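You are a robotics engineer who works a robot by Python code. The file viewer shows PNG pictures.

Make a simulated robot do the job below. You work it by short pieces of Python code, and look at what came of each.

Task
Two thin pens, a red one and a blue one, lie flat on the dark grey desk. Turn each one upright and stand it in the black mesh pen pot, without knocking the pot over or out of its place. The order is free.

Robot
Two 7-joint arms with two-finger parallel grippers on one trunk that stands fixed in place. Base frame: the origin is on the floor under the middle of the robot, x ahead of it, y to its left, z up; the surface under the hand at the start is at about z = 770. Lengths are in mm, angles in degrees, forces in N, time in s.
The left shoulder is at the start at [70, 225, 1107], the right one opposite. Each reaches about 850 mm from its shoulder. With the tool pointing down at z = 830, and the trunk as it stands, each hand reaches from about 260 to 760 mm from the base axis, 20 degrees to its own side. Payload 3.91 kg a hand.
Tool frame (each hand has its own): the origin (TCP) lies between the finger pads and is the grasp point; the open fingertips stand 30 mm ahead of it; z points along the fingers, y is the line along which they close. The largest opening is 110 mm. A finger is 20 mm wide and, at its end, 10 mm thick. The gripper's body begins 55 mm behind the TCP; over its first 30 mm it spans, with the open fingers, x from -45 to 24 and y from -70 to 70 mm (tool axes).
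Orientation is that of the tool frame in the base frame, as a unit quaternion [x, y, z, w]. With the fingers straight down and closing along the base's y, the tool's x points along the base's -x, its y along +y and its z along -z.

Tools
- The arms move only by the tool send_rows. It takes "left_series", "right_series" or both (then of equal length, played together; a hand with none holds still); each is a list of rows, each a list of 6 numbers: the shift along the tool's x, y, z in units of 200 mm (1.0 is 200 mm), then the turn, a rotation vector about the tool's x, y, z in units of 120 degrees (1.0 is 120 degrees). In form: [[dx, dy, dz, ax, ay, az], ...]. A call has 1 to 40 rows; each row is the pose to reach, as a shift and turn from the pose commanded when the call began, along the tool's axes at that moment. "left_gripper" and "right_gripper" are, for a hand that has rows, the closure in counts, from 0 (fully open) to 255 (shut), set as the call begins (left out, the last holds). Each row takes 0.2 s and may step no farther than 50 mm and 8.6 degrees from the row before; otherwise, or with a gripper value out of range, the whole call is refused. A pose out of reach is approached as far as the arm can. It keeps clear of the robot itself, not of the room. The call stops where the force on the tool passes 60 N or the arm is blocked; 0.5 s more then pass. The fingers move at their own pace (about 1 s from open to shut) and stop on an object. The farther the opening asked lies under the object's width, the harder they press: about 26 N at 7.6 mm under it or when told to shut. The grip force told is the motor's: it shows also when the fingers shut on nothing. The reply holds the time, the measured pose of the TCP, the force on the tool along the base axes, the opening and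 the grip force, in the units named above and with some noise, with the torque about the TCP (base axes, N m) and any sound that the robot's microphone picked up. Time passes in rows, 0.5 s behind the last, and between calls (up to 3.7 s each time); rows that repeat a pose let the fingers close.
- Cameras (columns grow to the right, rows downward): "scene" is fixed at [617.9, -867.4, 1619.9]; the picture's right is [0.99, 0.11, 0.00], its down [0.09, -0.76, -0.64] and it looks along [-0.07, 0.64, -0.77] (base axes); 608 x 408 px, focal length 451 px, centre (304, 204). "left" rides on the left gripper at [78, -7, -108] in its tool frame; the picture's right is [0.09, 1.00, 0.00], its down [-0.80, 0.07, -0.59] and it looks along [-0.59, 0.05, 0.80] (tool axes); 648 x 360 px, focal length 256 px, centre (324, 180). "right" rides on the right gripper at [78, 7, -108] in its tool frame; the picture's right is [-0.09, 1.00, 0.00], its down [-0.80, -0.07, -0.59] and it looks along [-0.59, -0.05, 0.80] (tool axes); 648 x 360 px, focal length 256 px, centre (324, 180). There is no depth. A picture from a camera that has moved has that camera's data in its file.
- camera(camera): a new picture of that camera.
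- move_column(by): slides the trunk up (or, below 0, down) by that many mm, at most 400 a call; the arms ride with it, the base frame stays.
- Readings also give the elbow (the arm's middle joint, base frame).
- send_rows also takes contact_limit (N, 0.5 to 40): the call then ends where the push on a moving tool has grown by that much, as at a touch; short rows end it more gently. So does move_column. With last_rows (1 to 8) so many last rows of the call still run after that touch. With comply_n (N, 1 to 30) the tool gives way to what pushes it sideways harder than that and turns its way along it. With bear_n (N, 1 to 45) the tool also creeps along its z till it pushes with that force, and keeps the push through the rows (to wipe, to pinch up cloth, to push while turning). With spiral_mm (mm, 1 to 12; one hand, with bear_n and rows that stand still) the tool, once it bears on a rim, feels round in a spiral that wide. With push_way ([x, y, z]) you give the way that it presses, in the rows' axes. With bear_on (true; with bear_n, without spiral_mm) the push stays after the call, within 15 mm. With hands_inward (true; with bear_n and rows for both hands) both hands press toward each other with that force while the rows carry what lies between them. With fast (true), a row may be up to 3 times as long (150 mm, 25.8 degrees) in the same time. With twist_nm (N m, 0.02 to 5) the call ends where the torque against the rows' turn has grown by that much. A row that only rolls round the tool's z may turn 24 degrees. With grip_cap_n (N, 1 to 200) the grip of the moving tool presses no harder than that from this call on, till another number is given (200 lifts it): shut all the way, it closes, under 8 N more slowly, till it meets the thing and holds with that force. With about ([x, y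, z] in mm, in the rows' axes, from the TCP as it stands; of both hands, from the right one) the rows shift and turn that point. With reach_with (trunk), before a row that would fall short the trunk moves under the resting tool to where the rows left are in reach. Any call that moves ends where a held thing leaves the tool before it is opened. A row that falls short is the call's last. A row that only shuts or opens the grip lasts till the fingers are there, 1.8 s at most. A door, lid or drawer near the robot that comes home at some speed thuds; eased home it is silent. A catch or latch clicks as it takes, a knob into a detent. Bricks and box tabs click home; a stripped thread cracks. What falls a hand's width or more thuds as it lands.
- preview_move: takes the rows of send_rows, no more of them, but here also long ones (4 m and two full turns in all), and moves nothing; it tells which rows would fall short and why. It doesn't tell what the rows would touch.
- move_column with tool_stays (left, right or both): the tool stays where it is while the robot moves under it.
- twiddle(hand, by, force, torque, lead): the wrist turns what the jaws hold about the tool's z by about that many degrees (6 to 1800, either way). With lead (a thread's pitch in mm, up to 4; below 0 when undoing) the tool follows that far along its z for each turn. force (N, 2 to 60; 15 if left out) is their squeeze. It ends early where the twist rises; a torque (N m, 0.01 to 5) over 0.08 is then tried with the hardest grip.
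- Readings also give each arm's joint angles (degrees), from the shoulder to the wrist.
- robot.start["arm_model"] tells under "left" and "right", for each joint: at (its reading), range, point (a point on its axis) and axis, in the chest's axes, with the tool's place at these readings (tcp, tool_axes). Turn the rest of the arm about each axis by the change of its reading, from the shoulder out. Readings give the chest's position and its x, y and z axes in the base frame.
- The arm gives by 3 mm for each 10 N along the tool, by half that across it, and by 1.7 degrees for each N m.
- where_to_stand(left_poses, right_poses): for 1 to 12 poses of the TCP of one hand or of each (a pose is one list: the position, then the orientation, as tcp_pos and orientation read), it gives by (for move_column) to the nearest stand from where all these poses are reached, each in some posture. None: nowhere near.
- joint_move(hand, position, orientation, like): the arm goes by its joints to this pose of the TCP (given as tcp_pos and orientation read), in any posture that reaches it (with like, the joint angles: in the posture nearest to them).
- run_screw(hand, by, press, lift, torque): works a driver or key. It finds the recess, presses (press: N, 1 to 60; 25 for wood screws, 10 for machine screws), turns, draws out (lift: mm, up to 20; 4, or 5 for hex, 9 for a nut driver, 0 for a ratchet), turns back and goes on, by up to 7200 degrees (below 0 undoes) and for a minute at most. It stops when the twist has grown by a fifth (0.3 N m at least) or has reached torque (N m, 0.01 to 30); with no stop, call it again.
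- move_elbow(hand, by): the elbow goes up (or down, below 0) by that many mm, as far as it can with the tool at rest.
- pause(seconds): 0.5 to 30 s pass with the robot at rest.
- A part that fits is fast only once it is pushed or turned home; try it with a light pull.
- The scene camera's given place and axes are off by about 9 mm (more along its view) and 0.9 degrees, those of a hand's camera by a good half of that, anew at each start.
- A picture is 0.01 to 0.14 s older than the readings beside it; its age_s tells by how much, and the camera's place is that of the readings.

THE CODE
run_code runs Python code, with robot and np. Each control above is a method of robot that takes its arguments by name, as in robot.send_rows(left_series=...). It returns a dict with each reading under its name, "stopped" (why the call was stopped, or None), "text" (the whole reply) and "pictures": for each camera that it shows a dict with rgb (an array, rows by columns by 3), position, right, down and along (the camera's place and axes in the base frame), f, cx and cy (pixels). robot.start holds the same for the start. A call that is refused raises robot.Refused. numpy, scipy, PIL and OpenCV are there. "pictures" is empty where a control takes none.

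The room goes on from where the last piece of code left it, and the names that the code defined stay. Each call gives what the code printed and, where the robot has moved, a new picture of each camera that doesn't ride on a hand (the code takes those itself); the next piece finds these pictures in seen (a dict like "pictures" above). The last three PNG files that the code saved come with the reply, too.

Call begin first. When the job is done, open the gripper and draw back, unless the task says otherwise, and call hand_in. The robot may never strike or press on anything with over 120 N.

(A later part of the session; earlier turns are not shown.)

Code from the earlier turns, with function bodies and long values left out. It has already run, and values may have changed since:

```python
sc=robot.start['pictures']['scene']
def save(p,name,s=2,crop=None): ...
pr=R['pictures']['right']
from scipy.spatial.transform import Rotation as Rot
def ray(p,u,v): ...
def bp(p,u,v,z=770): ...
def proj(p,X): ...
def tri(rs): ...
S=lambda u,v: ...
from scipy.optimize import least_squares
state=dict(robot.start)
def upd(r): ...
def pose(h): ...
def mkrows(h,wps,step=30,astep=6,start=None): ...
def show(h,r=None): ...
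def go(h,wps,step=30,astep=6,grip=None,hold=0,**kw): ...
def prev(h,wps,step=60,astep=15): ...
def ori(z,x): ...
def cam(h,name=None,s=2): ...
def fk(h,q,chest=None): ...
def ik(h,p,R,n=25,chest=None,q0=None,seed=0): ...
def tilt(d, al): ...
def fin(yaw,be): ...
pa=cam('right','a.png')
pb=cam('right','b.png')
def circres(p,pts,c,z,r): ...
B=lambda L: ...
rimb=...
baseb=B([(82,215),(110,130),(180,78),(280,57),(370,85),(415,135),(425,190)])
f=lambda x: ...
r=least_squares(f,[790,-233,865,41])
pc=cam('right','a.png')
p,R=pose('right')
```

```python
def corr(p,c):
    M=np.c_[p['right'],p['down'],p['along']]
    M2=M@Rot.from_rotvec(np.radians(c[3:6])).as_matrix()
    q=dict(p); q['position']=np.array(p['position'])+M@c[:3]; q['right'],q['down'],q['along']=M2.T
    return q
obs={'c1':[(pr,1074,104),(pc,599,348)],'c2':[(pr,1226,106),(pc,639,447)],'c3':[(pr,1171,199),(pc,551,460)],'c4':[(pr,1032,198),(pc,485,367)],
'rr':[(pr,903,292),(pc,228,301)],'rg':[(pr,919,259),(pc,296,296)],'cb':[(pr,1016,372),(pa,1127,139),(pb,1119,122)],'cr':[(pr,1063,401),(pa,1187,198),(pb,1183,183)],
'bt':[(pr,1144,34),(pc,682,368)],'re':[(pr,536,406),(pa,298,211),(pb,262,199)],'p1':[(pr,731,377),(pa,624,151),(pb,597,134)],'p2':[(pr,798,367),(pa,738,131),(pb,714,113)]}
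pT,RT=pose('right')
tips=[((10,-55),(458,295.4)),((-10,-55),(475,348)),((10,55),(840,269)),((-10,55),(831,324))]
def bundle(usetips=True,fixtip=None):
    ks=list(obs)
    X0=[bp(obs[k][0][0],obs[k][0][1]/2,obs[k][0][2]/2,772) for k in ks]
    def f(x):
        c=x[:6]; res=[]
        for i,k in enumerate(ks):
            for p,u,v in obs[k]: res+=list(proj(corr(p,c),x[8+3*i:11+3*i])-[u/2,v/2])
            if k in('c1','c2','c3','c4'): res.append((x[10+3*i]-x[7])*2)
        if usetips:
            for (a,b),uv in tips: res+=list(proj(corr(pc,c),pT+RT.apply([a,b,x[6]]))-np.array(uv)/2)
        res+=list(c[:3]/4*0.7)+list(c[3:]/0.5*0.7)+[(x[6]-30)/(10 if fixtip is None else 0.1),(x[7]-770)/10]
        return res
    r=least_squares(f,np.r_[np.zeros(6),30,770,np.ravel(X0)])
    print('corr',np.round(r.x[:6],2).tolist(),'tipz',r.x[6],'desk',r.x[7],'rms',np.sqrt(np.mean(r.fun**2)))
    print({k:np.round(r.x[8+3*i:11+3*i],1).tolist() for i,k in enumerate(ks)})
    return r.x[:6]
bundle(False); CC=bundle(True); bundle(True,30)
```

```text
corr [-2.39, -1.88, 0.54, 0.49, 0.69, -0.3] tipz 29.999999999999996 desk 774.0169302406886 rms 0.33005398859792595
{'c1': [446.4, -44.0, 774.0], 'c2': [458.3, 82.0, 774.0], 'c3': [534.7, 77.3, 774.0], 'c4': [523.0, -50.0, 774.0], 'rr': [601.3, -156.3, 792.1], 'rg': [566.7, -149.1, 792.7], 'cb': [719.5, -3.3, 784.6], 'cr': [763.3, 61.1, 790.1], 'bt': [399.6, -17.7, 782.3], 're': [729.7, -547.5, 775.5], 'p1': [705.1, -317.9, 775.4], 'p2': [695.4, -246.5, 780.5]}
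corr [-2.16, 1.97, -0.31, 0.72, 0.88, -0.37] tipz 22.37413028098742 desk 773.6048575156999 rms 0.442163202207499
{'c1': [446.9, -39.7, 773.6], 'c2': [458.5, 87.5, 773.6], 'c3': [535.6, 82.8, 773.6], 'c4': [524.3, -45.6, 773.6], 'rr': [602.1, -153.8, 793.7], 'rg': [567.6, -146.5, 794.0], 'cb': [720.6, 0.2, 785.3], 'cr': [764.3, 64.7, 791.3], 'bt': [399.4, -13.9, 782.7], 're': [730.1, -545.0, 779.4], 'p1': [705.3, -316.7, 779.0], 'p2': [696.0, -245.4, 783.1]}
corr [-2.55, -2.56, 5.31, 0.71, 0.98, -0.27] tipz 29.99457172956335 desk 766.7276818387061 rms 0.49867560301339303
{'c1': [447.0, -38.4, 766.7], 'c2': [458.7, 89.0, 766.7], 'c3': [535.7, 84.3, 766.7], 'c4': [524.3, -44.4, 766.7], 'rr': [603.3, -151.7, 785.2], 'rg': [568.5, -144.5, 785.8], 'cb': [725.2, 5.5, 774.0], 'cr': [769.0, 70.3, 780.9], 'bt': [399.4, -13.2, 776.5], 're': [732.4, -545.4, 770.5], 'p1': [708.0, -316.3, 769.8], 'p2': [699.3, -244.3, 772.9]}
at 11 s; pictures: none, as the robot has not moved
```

```python
dB=np.array([.2315,.973,0]); RB=tilt(dB,25)
def tcp_for(corner,R): return np.array(corner,float)-R.apply([10,0,30])
def corner(h='right'):
    p,R=pose(h); return p+R.apply([10,0,30])
go('right',[(tcp_for([415,-205,795],RB),RB)],grip=181,hold=4)
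print(corner())
r=go('right',[(tcp_for([415,-205,760],RB),RB)],step=2,contact_limit=3)
print(r['text'][:300]); print(corner())
r=upd(robot.pause(seconds=0.6)); show('right'); print(corner(),r.get('right_mean force'))
pd_=cam('right','a.png')
```

```text
right stopped: None p [ 416.3 -208.5  826.7] z [0.1, 0.41, -0.9] x [-0.21, -0.88, -0.43] F [-0.5, 0.8, -0.4] w 31.9 gf 0.0 q [-49.2, 115.5, 33.5, 123.2, -42.1, 13.7, 68.3] elb [186.1, -490.6, 1185.1]
[ 417.3 -204.9  795.3]
right stopped: stopped in row 14 (right hand): the force on the tool changed by as much as was asked; the commanded pose now lies on the row's line, as far along as the tool got p [ 412.9 -208.8  801.8] z [0.1, 0.42, -0.9] x [-0.21, -0.88, -0.43] F [0.4, -0.2, -0.3] w 31.9 gf 0.0 q [-51.6, 118.3, 29.5, 121.9, -36.4, 12.1, 67.7] elb [199.1, -485.7, 1187.3]
clock: 16.5
left_tcp_pos: [479.2, 150.6, 1089.4]
left_orientation: [-0.259, 0.966, 0.003, -0.003]
left_force: [-0.1, 0.2, 0.2]
left_ft_torque: [-0.03, 0.0, 0.02]
left_gripper_width: 109.9
left_finger_force: 0.1
left_joint angles: [160.7, 13.4, -147.2, 98.3, -51.5, 62.3, -169.4]
left_elbow: [181.4, 2
[ 413.6 -205.1  770.4]
right stopped: None p [ 412.8 -208.5  801.9] z [0.1, 0.42, -0.9] x [-0.21, -0.88, -0.43] F [0.0, -0.3, 0.2] w 31.9 gf 0.0 q [-51.6, 118.3, 29.5, 121.9, -36.4, 12.1, 67.8] elb [198.6, -485.9, 1189.4]
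[ 413.5 -204.8  770.5] [-0.09, -0.02, 0.12]
at 17 s; pictures: scene, a.png
```

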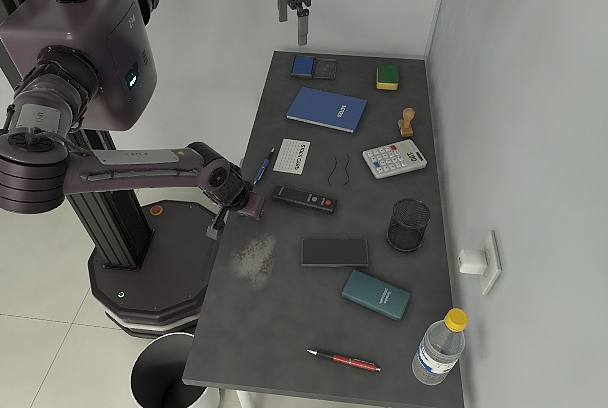

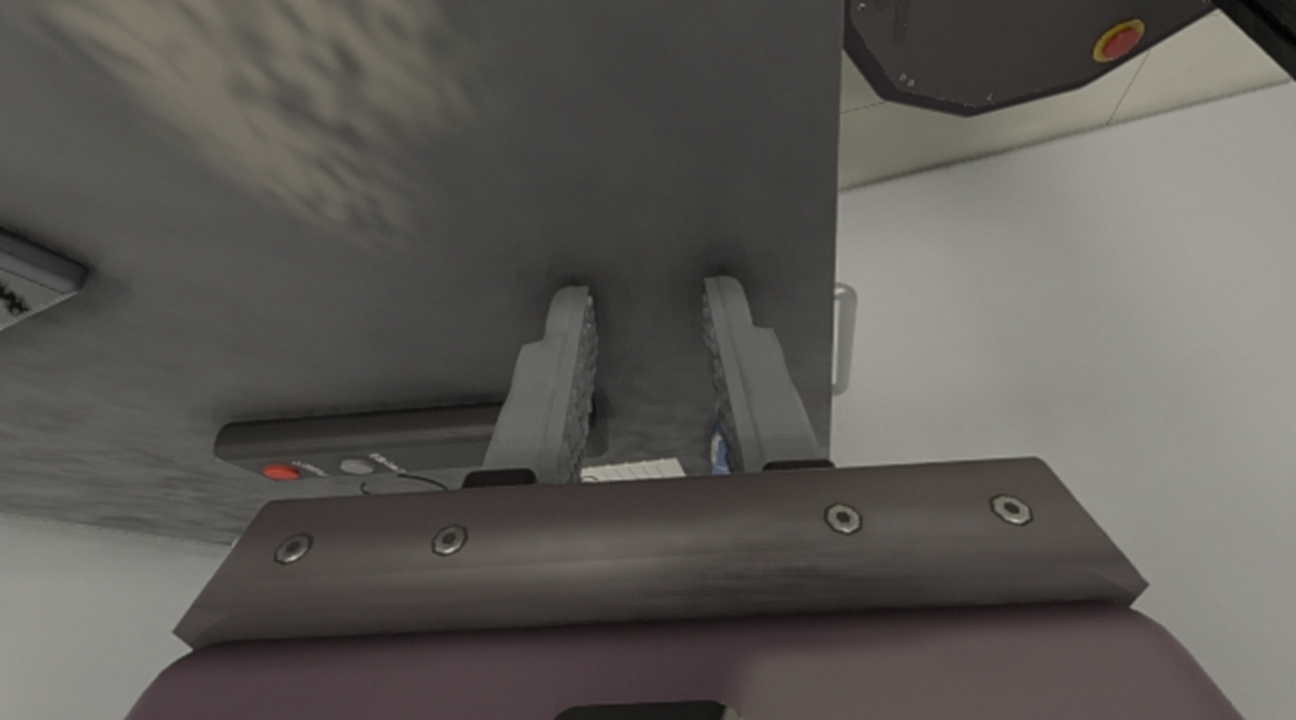

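```python
sc2=seen['scene']
a=np.hstack([np.asarray(sc['rgb'])[120:240,190:330],np.asarray(sc2['rgb'])[120:240,190:330]])
save({'rgb':a},'b.png',5)
print(r['text'])
p,R=pose('right')
go('right',[(p+[0,0,30],None),([400,-160,880],tilt(dB,15))],hold=2)
pe=cam('right','a.png')
```

```text
clock: 17.1
left_tcp_pos: [479.2, 150.6, 1089.4]
left_orientation: [-0.259, 0.966, 0.003, -0.003]
left_force: [0.4, 0.4, 0.4]
left_mean force: [-0.24, -0.01, -0.01]
left_ft_torque: [-0.01, -0.01, 0.04]
left_gripper_width: 109.9
left_finger_force: 0.0
left_joint angles: [160.7, 13.4, -147.2, 98.3, -51.5, 62.3, -169.4]
left_elbow: [181.4, 282.9, 1379.2]
right_tcp_pos: [412.8, -208.5, 801.9]
right_orientation: [-0.604, 0.767, 0.137, 0.17]
right_force: [0.0, -0.3, 0.2]
right_mean force: [-0.09, -0.02, 0.12]
right_ft_torque: [0.02, -0.02, -0.01]
right_gripper_width: 31.9
right_finger_force: 0.0
right_joint angles: [-51.6, 118.3, 29.5, 121.9, -36.4, 12.1, 67.8]
right_elbow: [198.6, -485.9, 1189.4]
trunk travel left (down, up): [-603.0, 337.0]
chest position: [4.3, -1.5, 1107.9]
chest axes: [[1.0, 0.0, -0.0035], [0.0, 1.0, 0.001], [0.0035, -0.001, 1.0]]
right stopped: None p [ 399.1 -161.5  882.3] z [0.06, 0.25, -0.97] x [-0.22, -0.94, -0.26] F [0.2, -0.3, 0.0] w 31.9 gf 0.1 q [-41.8, 131.1, 40.1, 129.2, -48.2, 17.3, 88.6] elb [221.3, -443.1, 1251.2]
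at 19 s; pictures: scene, b.png, a.png
```

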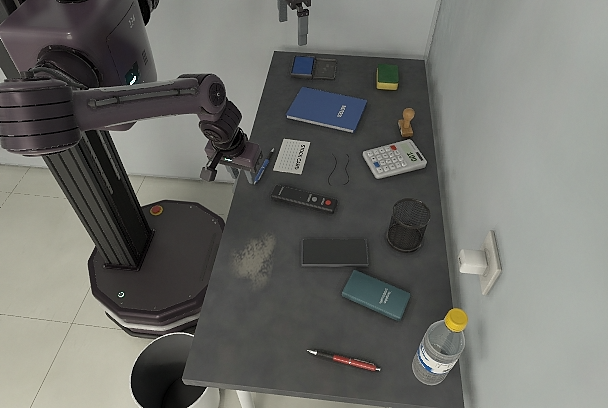

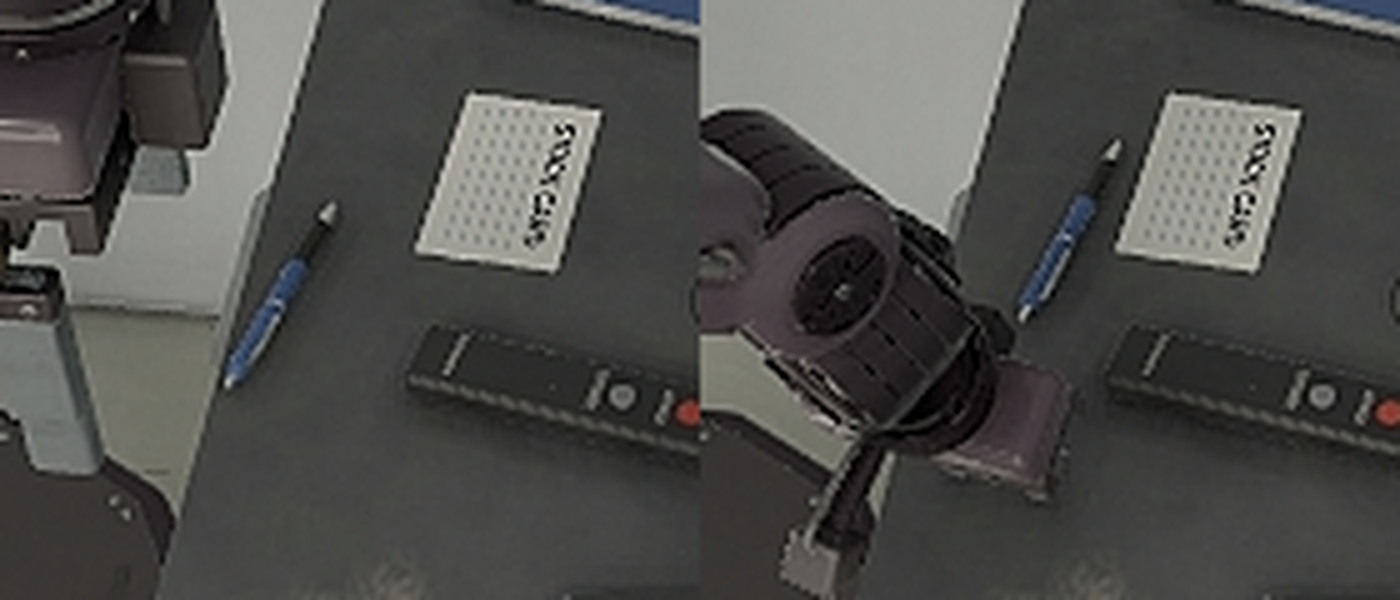

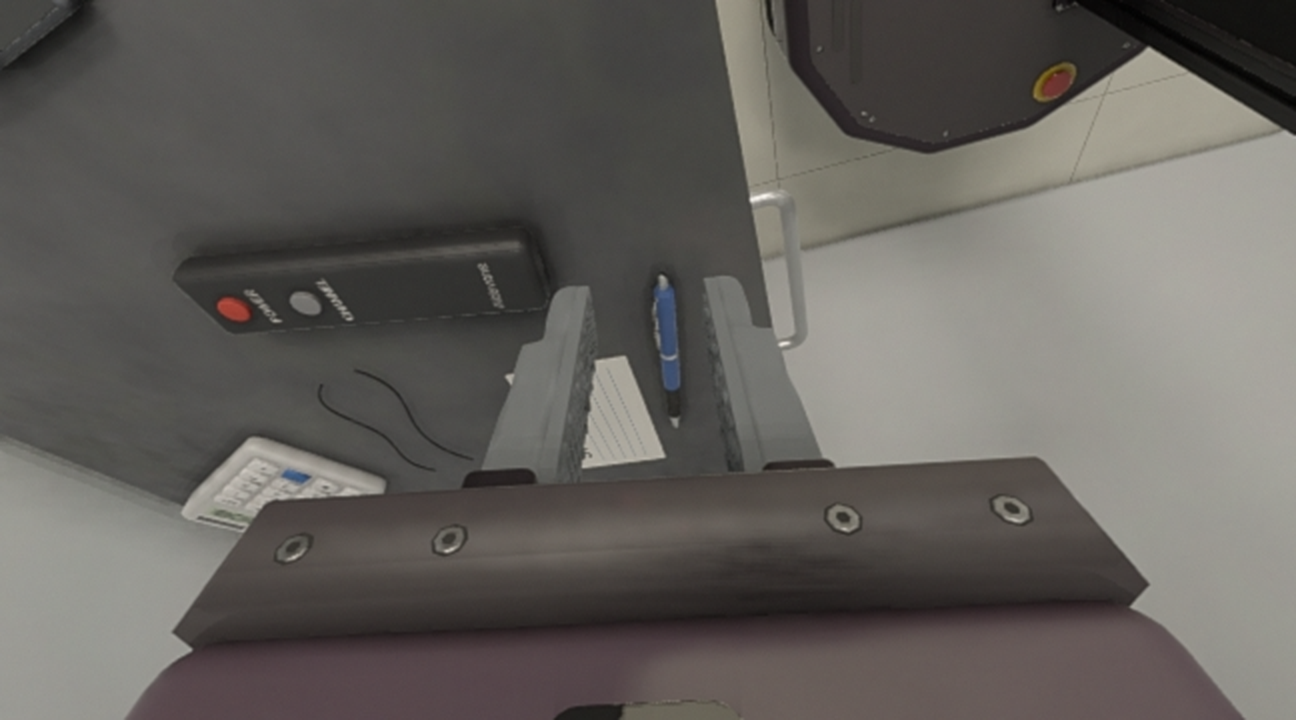

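```python
obs['rr']+=[(pe,233,308),(pd_,281,472)]; obs['rg']+=[(pe,305,303),(pd_,355,466)]; obs['c1']+=[(pe,626,356)]; obs['c2']+=[(pe,665,457)]; obs['cb']+=[(pe,295,477)]
def bundle2():
    ks=list(obs)
    X0=[bp(obs[k][0][0],obs[k][0][1]/2,obs[k][0][2]/2,772) for k in ks]
    def f(x):
        c=x[:6]; res=[]
        for i,k in enumerate(ks):
            for p,u,v in obs[k]: res+=list(proj(corr(p,c),x[8+3*i:11+3*i])-[u/2,v/2])
            if k in('c1','c2','c3','c4'): res.append((x[10+3*i]-770.3)*2)
        for (a,b),uv in tips: res+=list(proj(corr(pc,c),pT+RT.apply([a+x[7],b,x[6]]))-np.array(uv)/2)
        res+=list(c[:3]/4*0.7)+list(c[3:]/0.5*0.7)+[(x[6]-30)/3,x[7]/1]
        return res
    r=least_squares(f,np.r_[np.zeros(6),30,0,np.ravel(X0)])
    print('corr',np.round(r.x[:6],2).tolist(),'tipz',r.x[6],'tipx',r.x[7],'rms',np.sqrt(np.mean(r.fun**2)))
    print({k:np.round(r.x[8+3*i:11+3*i],1).tolist() for i,k in enumerate(ks)})
    return r.x[:6]
CC=bundle2()
q=corr(pe,CC)
for nm,uv in dict(end=(662,275),ring=(669,357),black=(673,390),tip=(675,428)).items(): print(nm,bp(q,uv[0]/2,uv[1]/2,776))
f=lambda x:circres(corr(pb,CC),rimb,x[:2],x[2],x[3])+circres(corr(pb,CC),baseb,x[:2],771,x[3])
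r=least_squares(f,[790,-233,865,41]); print('pot',r.x); pot=r.x.copy()
save(pe,'a.png',8,(290,125,380,225))
```

```text
corr [-2.42, -1.18, 2.31, 0.61, 0.92, -0.31] tipz 26.330227691764108 tipx 0.6557906088015799 rms 0.5571951626800467
{'c1': [447.2, -39.2, 770.3], 'c2': [458.9, 88.1, 770.3], 'c3': [535.7, 83.2, 770.3], 'c4': [524.3, -45.4, 770.3], 'rr': [600.1, -154.5, 791.3], 'rg': [567.0, -146.7, 790.8], 'cb': [718.3, -4.6, 787.0], 'cr': [766.5, 67.1, 786.2], 'bt': [399.5, -13.9, 779.6], 're': [731.1, -545.3, 774.9], 'p1': [706.0, -316.5, 775.2], 'p2': [696.7, -245.2, 779.3]}
end [408.3 -97.7 776. ]
ring [421.9 -35.8 776. ]
black [428.2  -3.3 776. ]
tip [438.8  41.2 776. ]
pot [ 787.8 -227.7  865.6   41.1]
at 19 s; pictures: a.png
```

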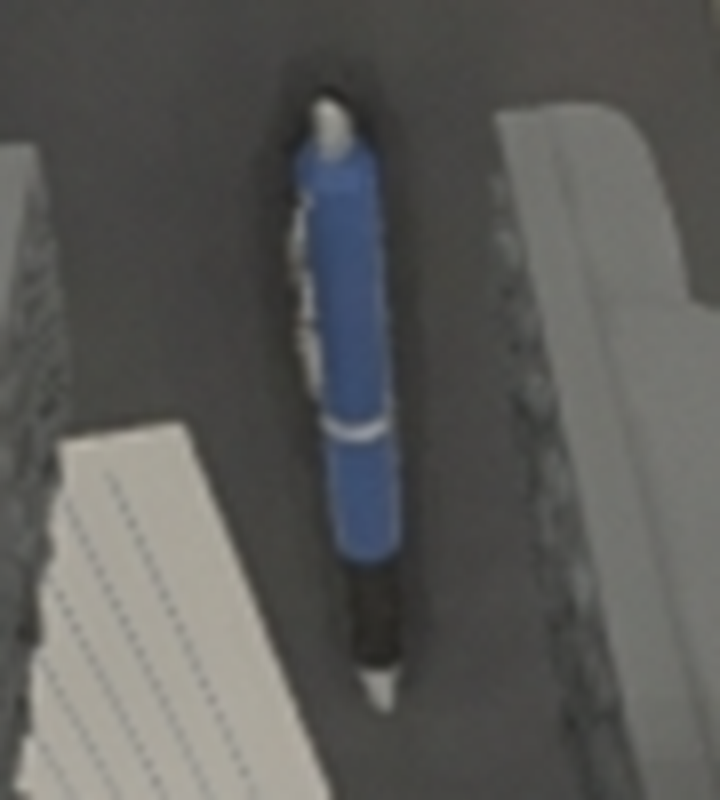

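```python
dB=np.array([.2145,.9767,0]); RB=tilt(dB,25)
gB=np.array([408.3,-97.7,0])+57*dB
go('right',[(tcp_for([gB[0],gB[1],840],RB),RB),(tcp_for([gB[0],gB[1],797],RB),RB)],grip=186,hold=2,step=20)
print(corner())
pf=cam('right','a.png'); save(pf,'b.png',6,(260,90,400,245))
```

```text
right stopped: None p [421.5 -42.7 825.5] z [0.09, 0.41, -0.91] x [-0.2, -0.88, -0.42] F [-0.7, 0.0, -0.7] w 30.0 gf 0.0 q [-61.3, 146.5, 47.8, 120.3, -31.8, 6.5, 96.2] elb [302.0, -374.2, 1220.2]
[422.2 -39.1 794.1]
at 21 s; pictures: scene, a.png, b.png
```

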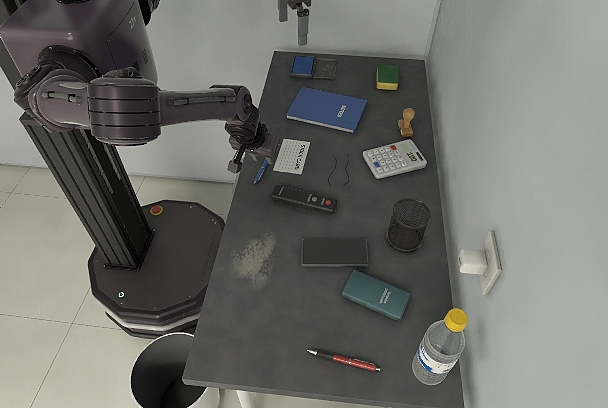

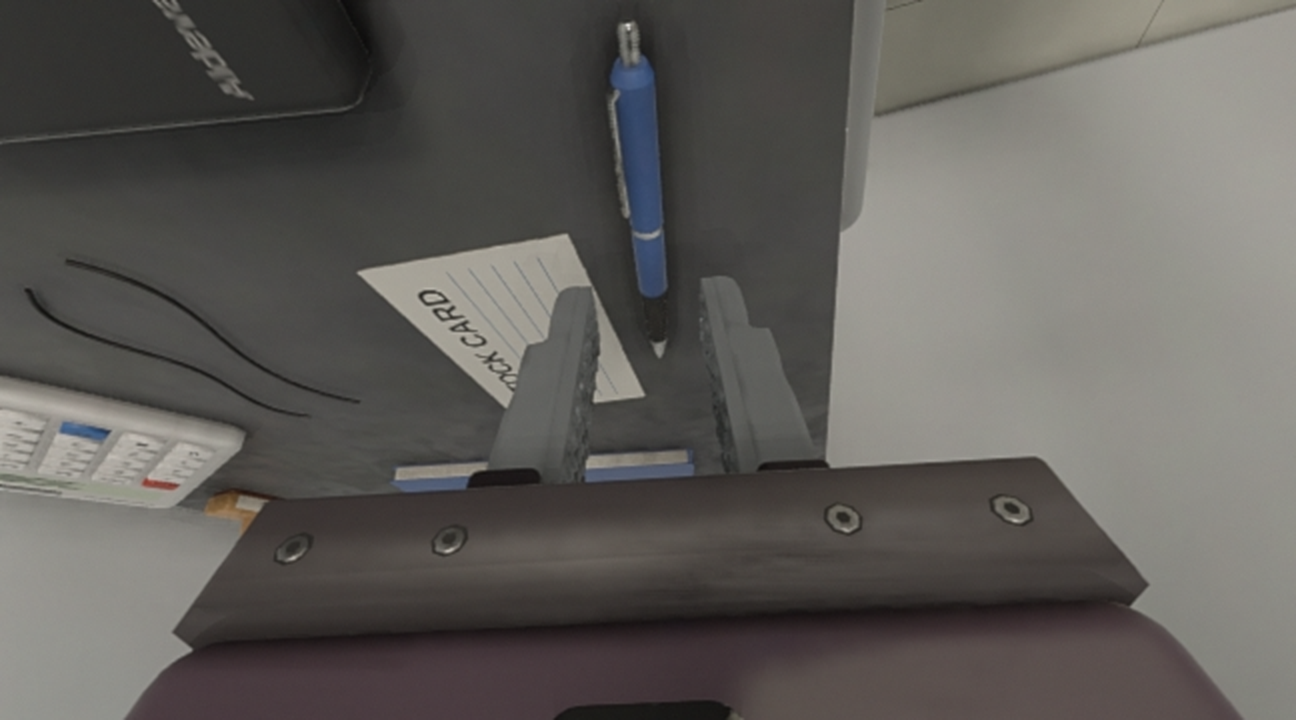

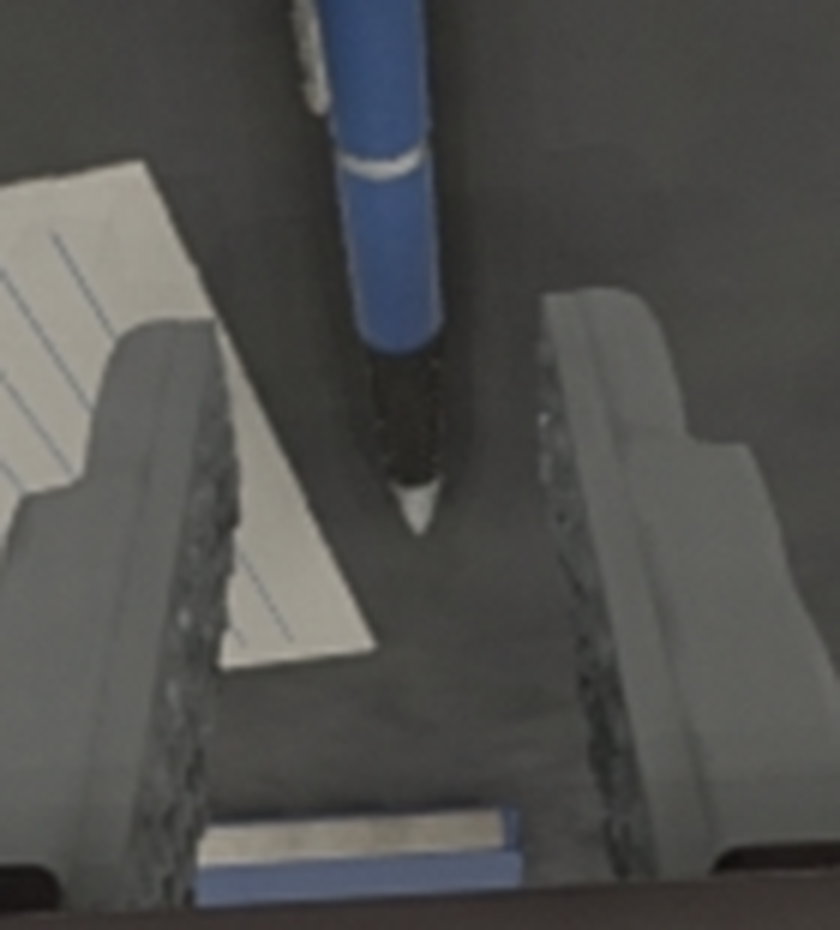

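```python
q=corr(pf,CC)
P={}
for nm,uv,z in [('end',(627,20),776),('clipend',(626,217),774),('ring',(648,236),781),('black',(654,297),781),('tip',(660,358),776)]:
    P[nm]=bp(q,uv[0]/2,uv[1]/2,z); print(nm,P[nm])
d=P['tip']-P['end']; print(np.linalg.norm(d),np.round(d/np.linalg.norm(d),3).tolist())
g=P['end']+d/np.linalg.norm(d)*58; print(g)
prev('right',[(tcp_for([g[0],g[1],766],RB),RB)],step=5)
r=go('right',[(tcp_for([g[0],g[1],778],RB),RB)],step=5,hold=1)
r=go('right',[(tcp_for([g[0],g[1],765],RB),RB)],step=1,contact_limit=2.5)
print(corner())
pg=cam('right','a.png'); save(pg,'b.png',6,(260,90,400,245))
```

```text
end [408.9 -97.9 776. ]
clipend [427.3 -42.7 774. ]
ring [421.4 -39.8 781. ]
black [428.  -9. 781.]
tip [439.5  43.3 776. ]
144.5201466442194 [0.212, 0.977, 0.0]
[421.2 -41.2 776. ]
every row is in reach
right stopped: None p [419.6 -45.4 811. ] z [0.09, 0.41, -0.91] x [-0.2, -0.89, -0.42] F [0.2, -0.1, 0.3] w 30.0 gf 0.0 q [-63.3, 146.6, 46.5, 119.9, -30.2, 4.3, 94.6] elb [306.5, -378.8, 1210.6]
right stopped: stopped in row 11 (right hand): the force on the tool changed by as much as was asked; the commanded pose now lies on the row's line, as far along as the tool got p [420.  -45.3 803.3] z [0.09, 0.41, -0.91] x [-0.2, -0.89, -0.42] F [0.1, -0.5, 1.0] w 30.0 gf 0.1 q [-65.1, 146.7, 46.6, 119.2, -30.1, 3.3, 93.7] elb [312.7, -378.3, 1207.0]
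[420.8 -41.8 771.9]
at 25 s; pictures: scene, a.png, b.png
```

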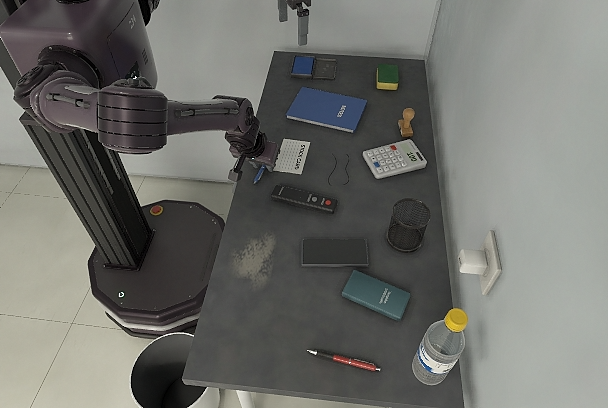

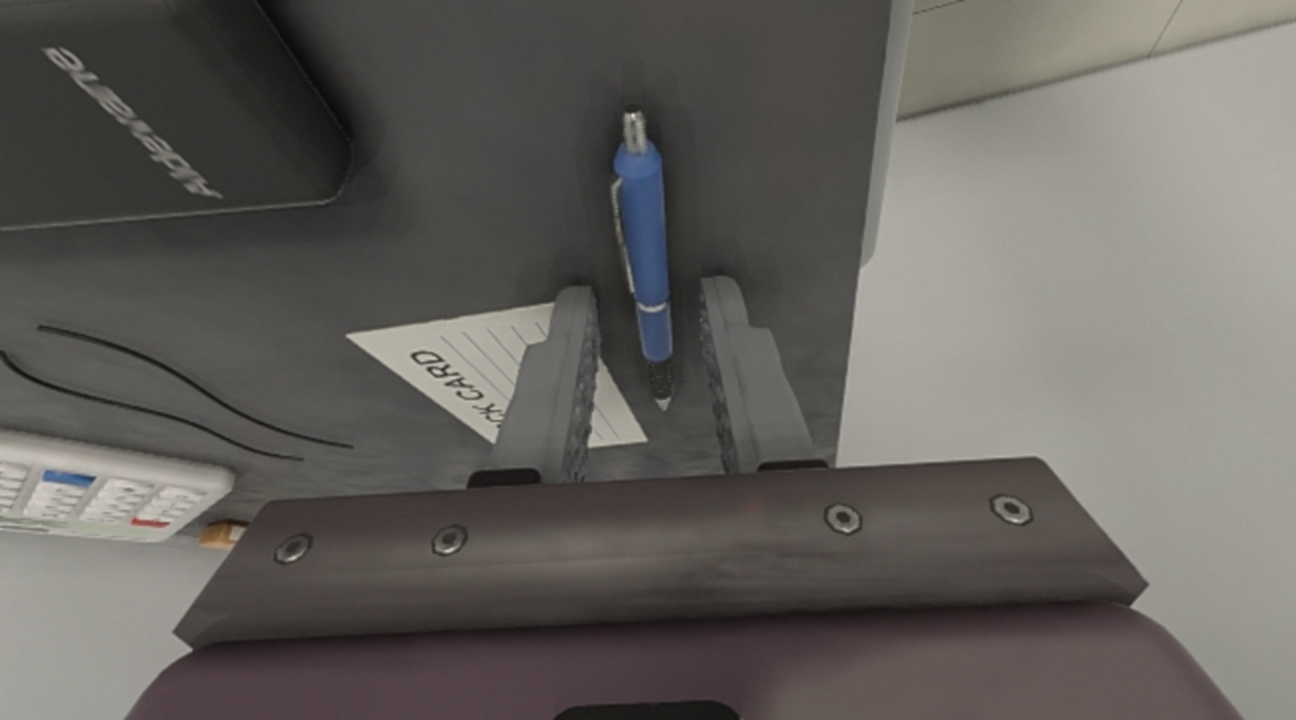

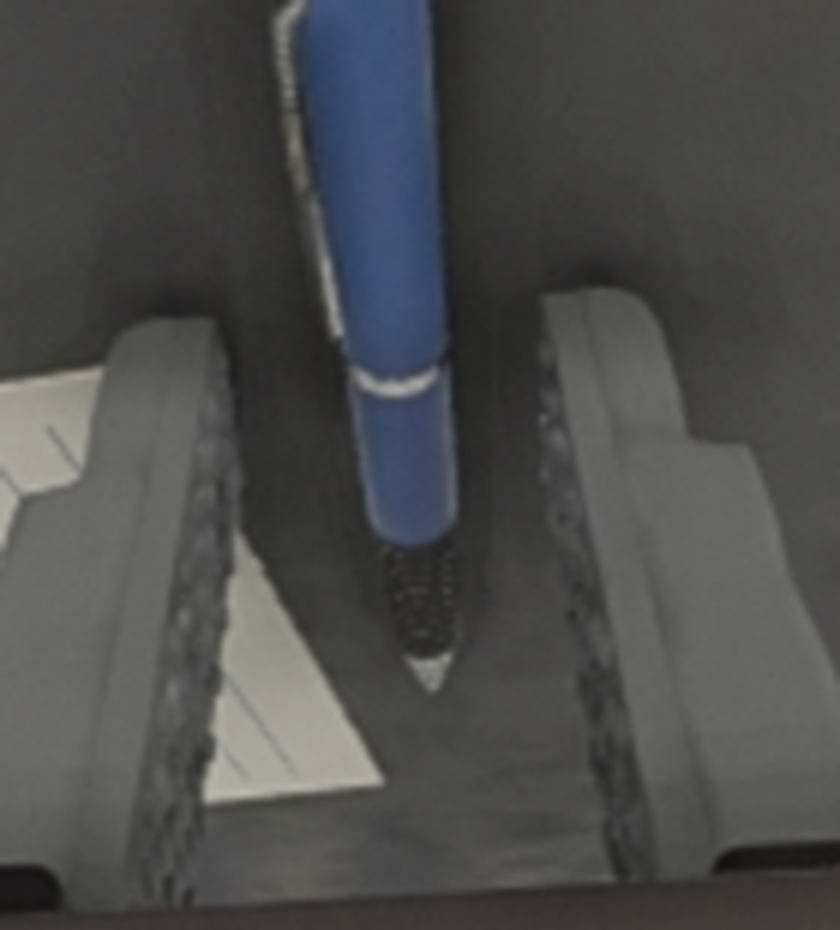

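```python
r=upd(robot.pause(seconds=0.6)); print(r.get('right_mean force'),corner())
p,R=pose('right')
go('right',[(p+dB*4+[0,0,0.4],None)],step=2,hold=2); print(corner(),state.get('right_mean force'))
r=upd(robot.send_rows(right_series=[[0]*6]*7,right_gripper=255,grip_cap_n=20)); show('right'); print(r.get('right_mean force'))
ph=cam('right'); save(ph,'b.png',5,(260,40,400,245))
p,R=pose('right')
go('right',[(p+[0,0,10],None),(p+[0,-15,45],None)],step=6,hold=2)
pi_=cam('right','a.png')
```

```text
[0.27, -0.13, 0.2] [421.  -41.7 772. ]
right stopped: None p [420.5 -42.3 803.2] z [0.1, 0.41, -0.91] x [-0.2, -0.88, -0.42] F [0.1, -0.8, 0.0] w 30.0 gf 0.1 q [-66.1, 146.7, 47.9, 118.8, -31.0, 3.0, 93.6] elb [310.8, -375.9, 1199.0]
[421.4 -38.8 771.8] [-0.39, -0.06, 0.25]
right stopped: None p [421.  -42.7 803.5] z [0.09, 0.41, -0.91] x [-0.2, -0.88, -0.42] F [-0.1, -0.4, 0.6] w 9.0 gf 18.3 q [-66.1, 146.6, 47.9, 118.6, -31.0, 3.4, 93.6] elb [310.7, -378.3, 1202.8]
[0.0, 0.05, -0.08]
right stopped: None p [421.6 -56.6 847.7] z [0.09, 0.41, -0.91] x [-0.2, -0.88, -0.42] F [0.5, 0.5, -0.1] w 9.0 gf 18.3 q [-59.0, 142.4, 48.9, 122.0, -34.6, 8.6, 94.9] elb [288.4, -397.6, 1226.5]
at 31 s; pictures: scene, b.png, a.png
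```

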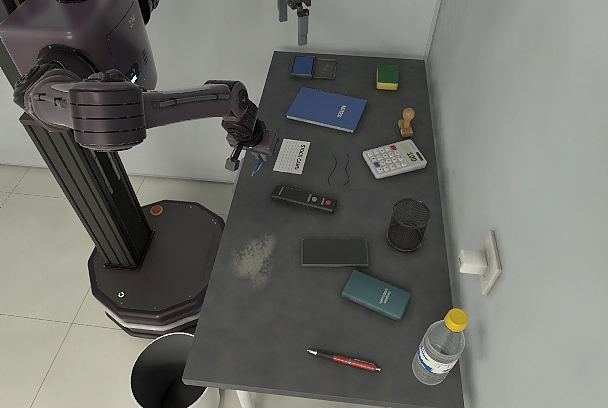

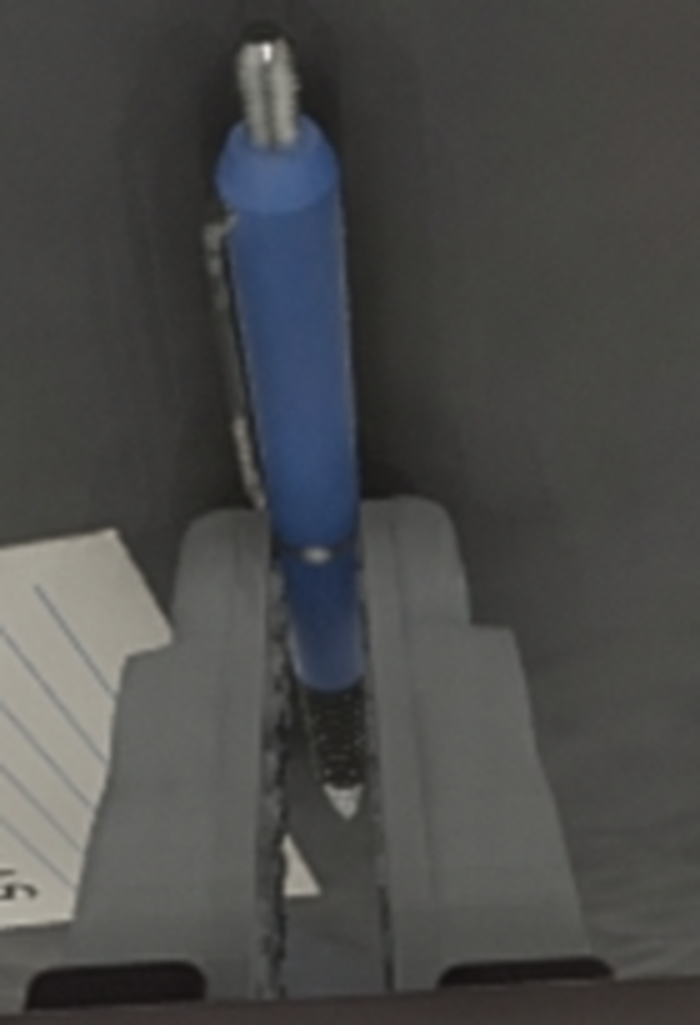

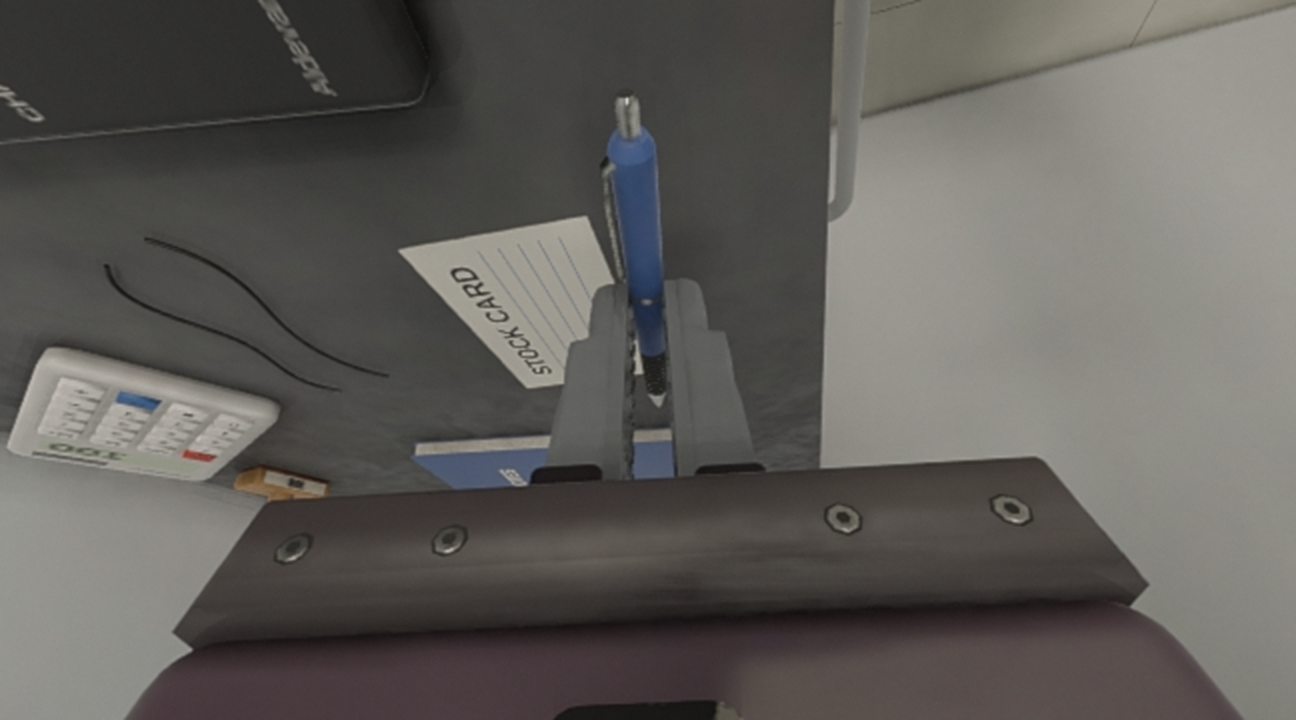

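```python
Rg=pose('right')[1]; pg0=np.array([421,-42.7,803.5])
tipT=Rg.inv().apply(np.array([439.5,43.3,776.5])-pg0); endT=Rg.inv().apply(np.array([408.9,-97.9,776.5])-pg0)
tipT[1]=0;endT[1]=0
print(tipT,endT)
p,R=pose('right'); q=corr(pi_,CC); print(2*proj(q,p+R.apply(tipT)),2*proj(q,p+R.apply(endT)))
def tcp_tip(tip,R): return np.array(tip,float)-R.apply(tipT)
c0=np.array(state['chest position'])
for dz in (0,-80,-160):
  for yaw in (0,20):
    for zt in (775,900):
      R=fin(yaw,38); pp=tcp_tip([785,-228,zt],R)
      print(dz,yaw,zt,pp,[np.round(x).tolist() for x in ik('right',pp,R,chest=c0+[0,0,dz],q0=np.array([-60,140,50,70,-30,-15,-48.]))])
R=fin(0,38)
prev('right',[([450,-150,950],None),([600,-230,1000],R),(tcp_tip([785,-228,900],R),R),(tcp_tip([785,-228,775],R),R)])
```

```text
[-68.3   0.   61.6] [62.6  0.   0.6]
[659.3 407.1] [627.2  96.6]
0 0 775 [ 778.5 -228.   866.8] []
0 0 900 [ 778.5 -228.   991.8] []
0 20 775 [ 778.9 -230.2  866.8] []
0 20 900 [ 778.9 -230.2  991.8] [[-64.0, 147.0, 48.0, 67.0, -21.0, 11.0, -60.0]]
-80 0 775 [ 778.5 -228.   866.8] []
-80 0 900 [ 778.5 -228.   991.8] []
-80 20 775 [ 778.9 -230.2  866.8] []
-80 20 900 [ 778.9 -230.2  991.8] [[-60.0, 147.0, 55.0, 63.0, -32.0, 16.0, -64.0]]
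-160 0 775 [ 778.5 -228.   866.8] []
-160 0 900 [ 778.5 -228.   991.8] []
-160 20 775 [ 778.9 -230.2  866.8] [[-62.0, 147.0, 50.0, 66.0, -25.0, 13.0, -61.0]]
-160 20 900 [ 778.9 -230.2  991.8] []
right hand would fall short: row 15, 16, 17, 18 (row 15: joint 1, 2 at its end (1 is at the shoulder); short by 17.0 mm and 0.0 degrees; another posture of the arm reaches the last pose; with reach_with the robot looks for a place from which the rows are in reach)
at 31 s; pictures: scene
```

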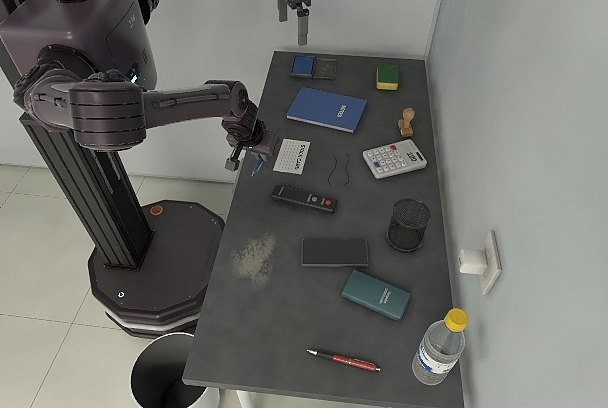

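```python
go('right',[([450,-150,950],None),([500,-250,1020],None)],hold=1)
c0=np.array(state['chest position'])
R=fin(0,38)
for pp in ([620,-240,1030],tcp_tip([785,-228,900],R),tcp_tip([785,-228,775],R)):
    for q in ik('right',np.array(pp,float),R,q0=np.array([70,45,-70,80,-25,-30,-95.])): print(np.array(pp),q,[np.round(x).tolist() for x in fk('right',q)[2][3:6]])
```

```text
right stopped: None p [ 500.4 -251.3 1018.4] z [0.09, 0.41, -0.91] x [-0.2, -0.88, -0.42] F [-1.3, -0.4, -0.2] w 9.0 gf 18.4 q [-31.2, 126.7, 39.4, 101.9, -59.1, 44.9, 63.8] elb [180.9, -455.4, 1259.0]
[ 620 -240 1030] [ 92.9  57.7 -74.3 107.3 -69.5 -31.  -49.8] [[248.0, -468.0, 1122.0], [435.0, -269.0, 1206.0], [470.0, -240.0, 1147.0]]
[ 778.5 -228.   991.8] [ 83.   34.4 -66.6  65.  -52.2 -32.6 -81.2] [[329.0, -379.0, 1084.0], [583.0, -268.0, 1152.0], [629.0, -228.0, 1109.0]]
[ 778.5 -228.   866.8] [ 70.4  34.6 -70.   64.4 -34.6 -32.1 -88.5] [[316.0, -380.0, 1027.0], [579.0, -268.0, 1024.0], [629.0, -228.0, 984.0]]
at 34 s; pictures: scene
```

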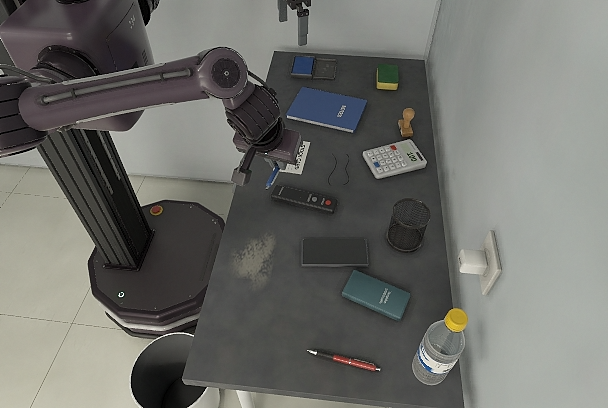

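```python
qa=np.array(state['right_joint angles']); 
tgt=np.array([580,-250,1020.]); qb=ik('right',tgt,R,q0=np.array([85,55,-74,107,-65,-31,-50.]))[0]; print(qb)
for t in np.linspace(0,1,9):
    pp,RR,pts=fk('right',qa+(qb-qa)*t); print(round(t,2),pp,'tip',pp+RR.apply(tipT),'elb',pts[3],'wr',pts[5])
```

```text
[109.1  64.9 -94.  117.6 -64.6 -27.3 -43.1]
0.0 [ 496.8 -249.3 1020.9] tip [ 515.9 -163.4  994. ] elb [ 183.1 -457.3 1261.5] wr [ 479.3 -327.6 1193.2]
0.12 [ 498.8 -341.6 1031.1] tip [ 526.4 -259.1 1000.9] elb [ 125.6 -483.1 1250.9] wr [ 441.4 -401.8 1201.9]
0.25 [ 490.7 -403.8 1022.4] tip [ 521.5 -323.5  989.8] elb [  84.1 -503.2 1219.3] wr [ 407.3 -450.8 1186.6]
0.38 [ 488.9 -428.3  999.3] tip [ 517.  -348.6  962.9] elb [  65.7 -517.  1176.7] wr [ 389.9 -468.7 1156.4]
0.5 [ 500.9 -416.6  975.1] tip [ 520.8 -337.8  932.1] elb [  72.2 -523.8 1135.2] wr [ 392.5 -455.1 1126.3]
0.62 [ 523.4 -378.2  962.6] tip [ 532.  -304.4  908.4] elb [  99.6 -523.8 1106.3] wr [ 408.1 -415.6 1109. ]
0.75 [ 547.6 -327.5  967.2] tip [ 546.8 -267.4  897.6] elb [ 139.2 -517.3 1098.3] wr [ 424.9 -360.  1108.6]
0.88 [ 567.  -280.3  987.3] tip [ 564.4 -245.3  902.3] elb [ 179.7 -505.  1114.8] wr [ 433.  -300.5 1120.6]
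1.0 [ 580. -250. 1020.] tip [ 586.5 -250.   928.2] elb [ 209.4 -487.7 1153.6] wr [ 430.2 -249.9 1136.9]
at 34 s; pictures: none, as the robot has not moved
```

```python
qb=ik('right',np.array([610,-240,1020.]),R,q0=np.array([85,55,-74,107,-65,-31,-50.]))[0]; print(qb)
r=upd(robot.joint_move(hand='right',position=[610,-240,1020],orientation=[float(x) for x in R.as_quat()],like=[float(x) for x in qb])); show('right')
pj=cam('right','a.png')
p,R_=pose('right'); q=corr(pj,CC); print(2*proj(q,p+R_.apply(tipT)),2*proj(q,p+R_.apply(endT)))
prev('right',[(tcp_tip([785,-228,900],R),R),(tcp_tip([785,-228,770],R),R)],step=30)
```

```text
[102.1  59.9 -87.2 110.7 -64.9 -28.9 -46.3]
Traceback (most recent call last):
  File "code23", line 3, in <module>
    r=upd(robot.joint_move(hand='right',position=[610,-240,1020],orientation=[float(x) for x in R.as_quat()],like=[float(x) for x in qb])); show('right')
          ~~~~~~~~~~~~~~~~^^^^^^^^^^^^^^^^^^^^^^^^^^^^^^^^^^^^^^^^^^^^^^^^^^^^^^^^^^^^^^^^^^^^^^^^^^^^^^^^^^^^^^^^^^^^^^^^^^^^^^^^^^^^^^^
Refused: it found no way there; nothing moved
at 34 s; pictures: scene
```

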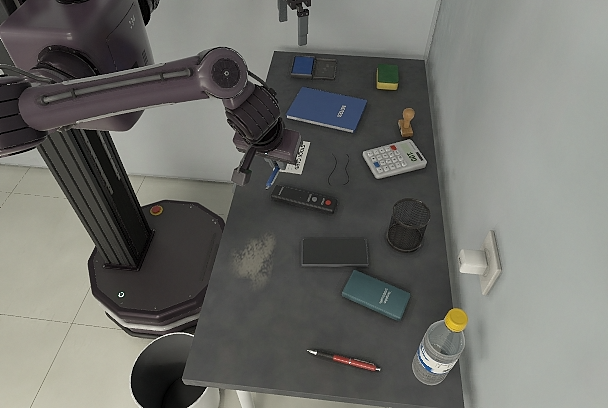

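```python
def jcheck(qa,qb):
    P=np.array([fk('right',qa+(qb-qa)*t)[0] for t in np.linspace(0,1,21)])
    a,b=P[0],P[-1]; u=(b-a)/np.linalg.norm(b-a)
    s=np.clip((P-a)@u,0,np.linalg.norm(b-a)); dev=np.linalg.norm(P-a-np.outer(s,u),axis=1).max()
    return round(dev),round(min(a[2],b[2])-P[:,2].min()),round(P[:,2].min())
for tgt in ([600,-300,980],[600,-330,960],[560,-330,970],[620,-300,1000],[560,-380,980]):
    for qb in ik('right',np.array(tgt,float),R,q0=np.array([80,60,-74,107,-55,-31,-50.])): print(tgt,qb,jcheck(qa,qb))
```

```text
[600, -300, 980] [ 87.6  71.4 -78.3 112.7 -56.1 -29.  -59.5] (172, 28, 952)
[600, -330, 960] [ 75.8  75.3 -69.4 111.5 -51.1 -27.9 -66.9] (149, 13, 947)
[560, -330, 970] [ 74.3  81.7 -66.2 120.  -53.8 -27.3 -62.7] (121, 10, 960)
[620, -300, 1000] [ 92.2  68.  -80.2 107.8 -58.  -26.9 -59.6] (183, 40, 960)
[560, -380, 980] [ 62.4  87.2 -53.5 116.4 -51.1 -20.2 -69.2] (80, 3, 977)
at 34 s; pictures: none, as the robot has not moved
```

```python
tgt=[600,-330,970]
qb=ik('right',np.array(tgt,float),R,q0=np.array([76,75,-70,111,-51,-28,-67.]))[0]; print(qb,jcheck(qa,qb))
r=upd(robot.joint_move(hand='right',position=tgt,orientation=[float(x) for x in R.as_quat()],like=[float(x) for x in qb])); show('right')
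pj=cam('right','a.png')
p,R_=pose('right'); q=corr(pj,CC); print(2*proj(q,p+R_.apply(tipT)),2*proj(q,p+R_.apply(endT)))
prev('right',[([690,-260,1000],R),(tcp_tip([785,-228,900],R),R),(tcp_tip([785,-228,770],R),R)],step=30)
```

```text
[ 79.5  75.2 -71.6 111.4 -52.7 -27.  -65.7] (150, 17, 953)
Traceback (most recent call last):
  File "code25", line 4, in <module>
    r=upd(robot.joint_move(hand='right',position=tgt,orientation=[float(x) for x in R.as_quat()],like=[float(x) for x in qb])); show('right')
          ~~~~~~~~~~~~~~~~^^^^^^^^^^^^^^^^^^^^^^^^^^^^^^^^^^^^^^^^^^^^^^^^^^^^^^^^^^^^^^^^^^^^^^^^^^^^^^^^^^^^^^^^^^^^^^^^^^^
Refused: it found no way there; nothing moved
at 34 s; pictures: scene
```

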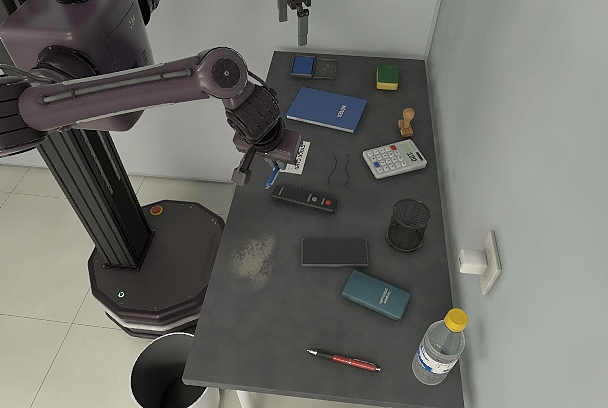

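```python
for w in ([520,-400,1000],[520,-450,950],[480,-400,930],[560,-380,980]):
    print(w); prev('right',[(w,R),([690,-260,1000],R),(tcp_tip([785,-228,900],R),R),(tcp_tip([785,-228,770],R),R)],step=40,astep=8)
print(robot.where_to_stand(right_poses=[list(map(float,tcp_tip([785,-228,z],R)))+list(map(float,R.as_quat())) for z in (900,770)])['text'])
```

```text
[520, -400, 1000]
right hand would fall short: row 25, 26, 27, 28, 29 (row 25: joint 1, 2 at its end (1 is at the shoulder); short by 12.0 mm and 0.0 degrees; another posture of the arm reaches the last pose; with reach_with the robot looks for a place from which the rows are in reach)
[520, -450, 950]
every row is in reach
[480, -400, 930]
every row is in reach
[560, -380, 980]
right hand would fall short: row 24, 25, 26, 27, 28 (row 24: joint 1, 2 at its end (1 is at the shoulder); short by 14.0 mm and 0.0 degrees; another posture of the arm reaches the last pose; with reach_with the robot looks for a place from which the rows are in reach)
by: 0.0
at 34 s; pictures: scene
```

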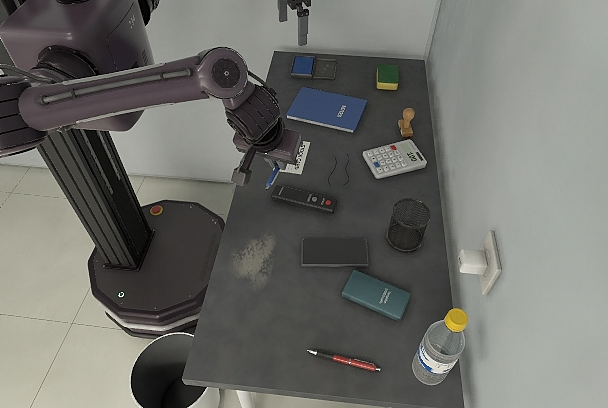

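```python
go('right',[([520,-450,950],R)],step=30,astep=6,hold=1)
prev('right',[([690,-260,1000],R),(tcp_tip([785,-228,900],R),R),(tcp_tip([785,-228,770],R),R)],step=30,astep=8)
pj=cam('right','a.png')
```

```text
right stopped: None p [ 520.5 -447.1  950.9] z [0.79, -0.0, -0.61] x [0.61, 0.0, 0.79] F [-0.3, -0.3, -0.9] w 9.0 gf 18.5 q [18.7, 114.9, -34.3, 119.1, -18.3, -7.1, -66.4] elb [47.3, -505.1, 1222.7]
every row is in reach
at 39 s; pictures: scene, a.png
```

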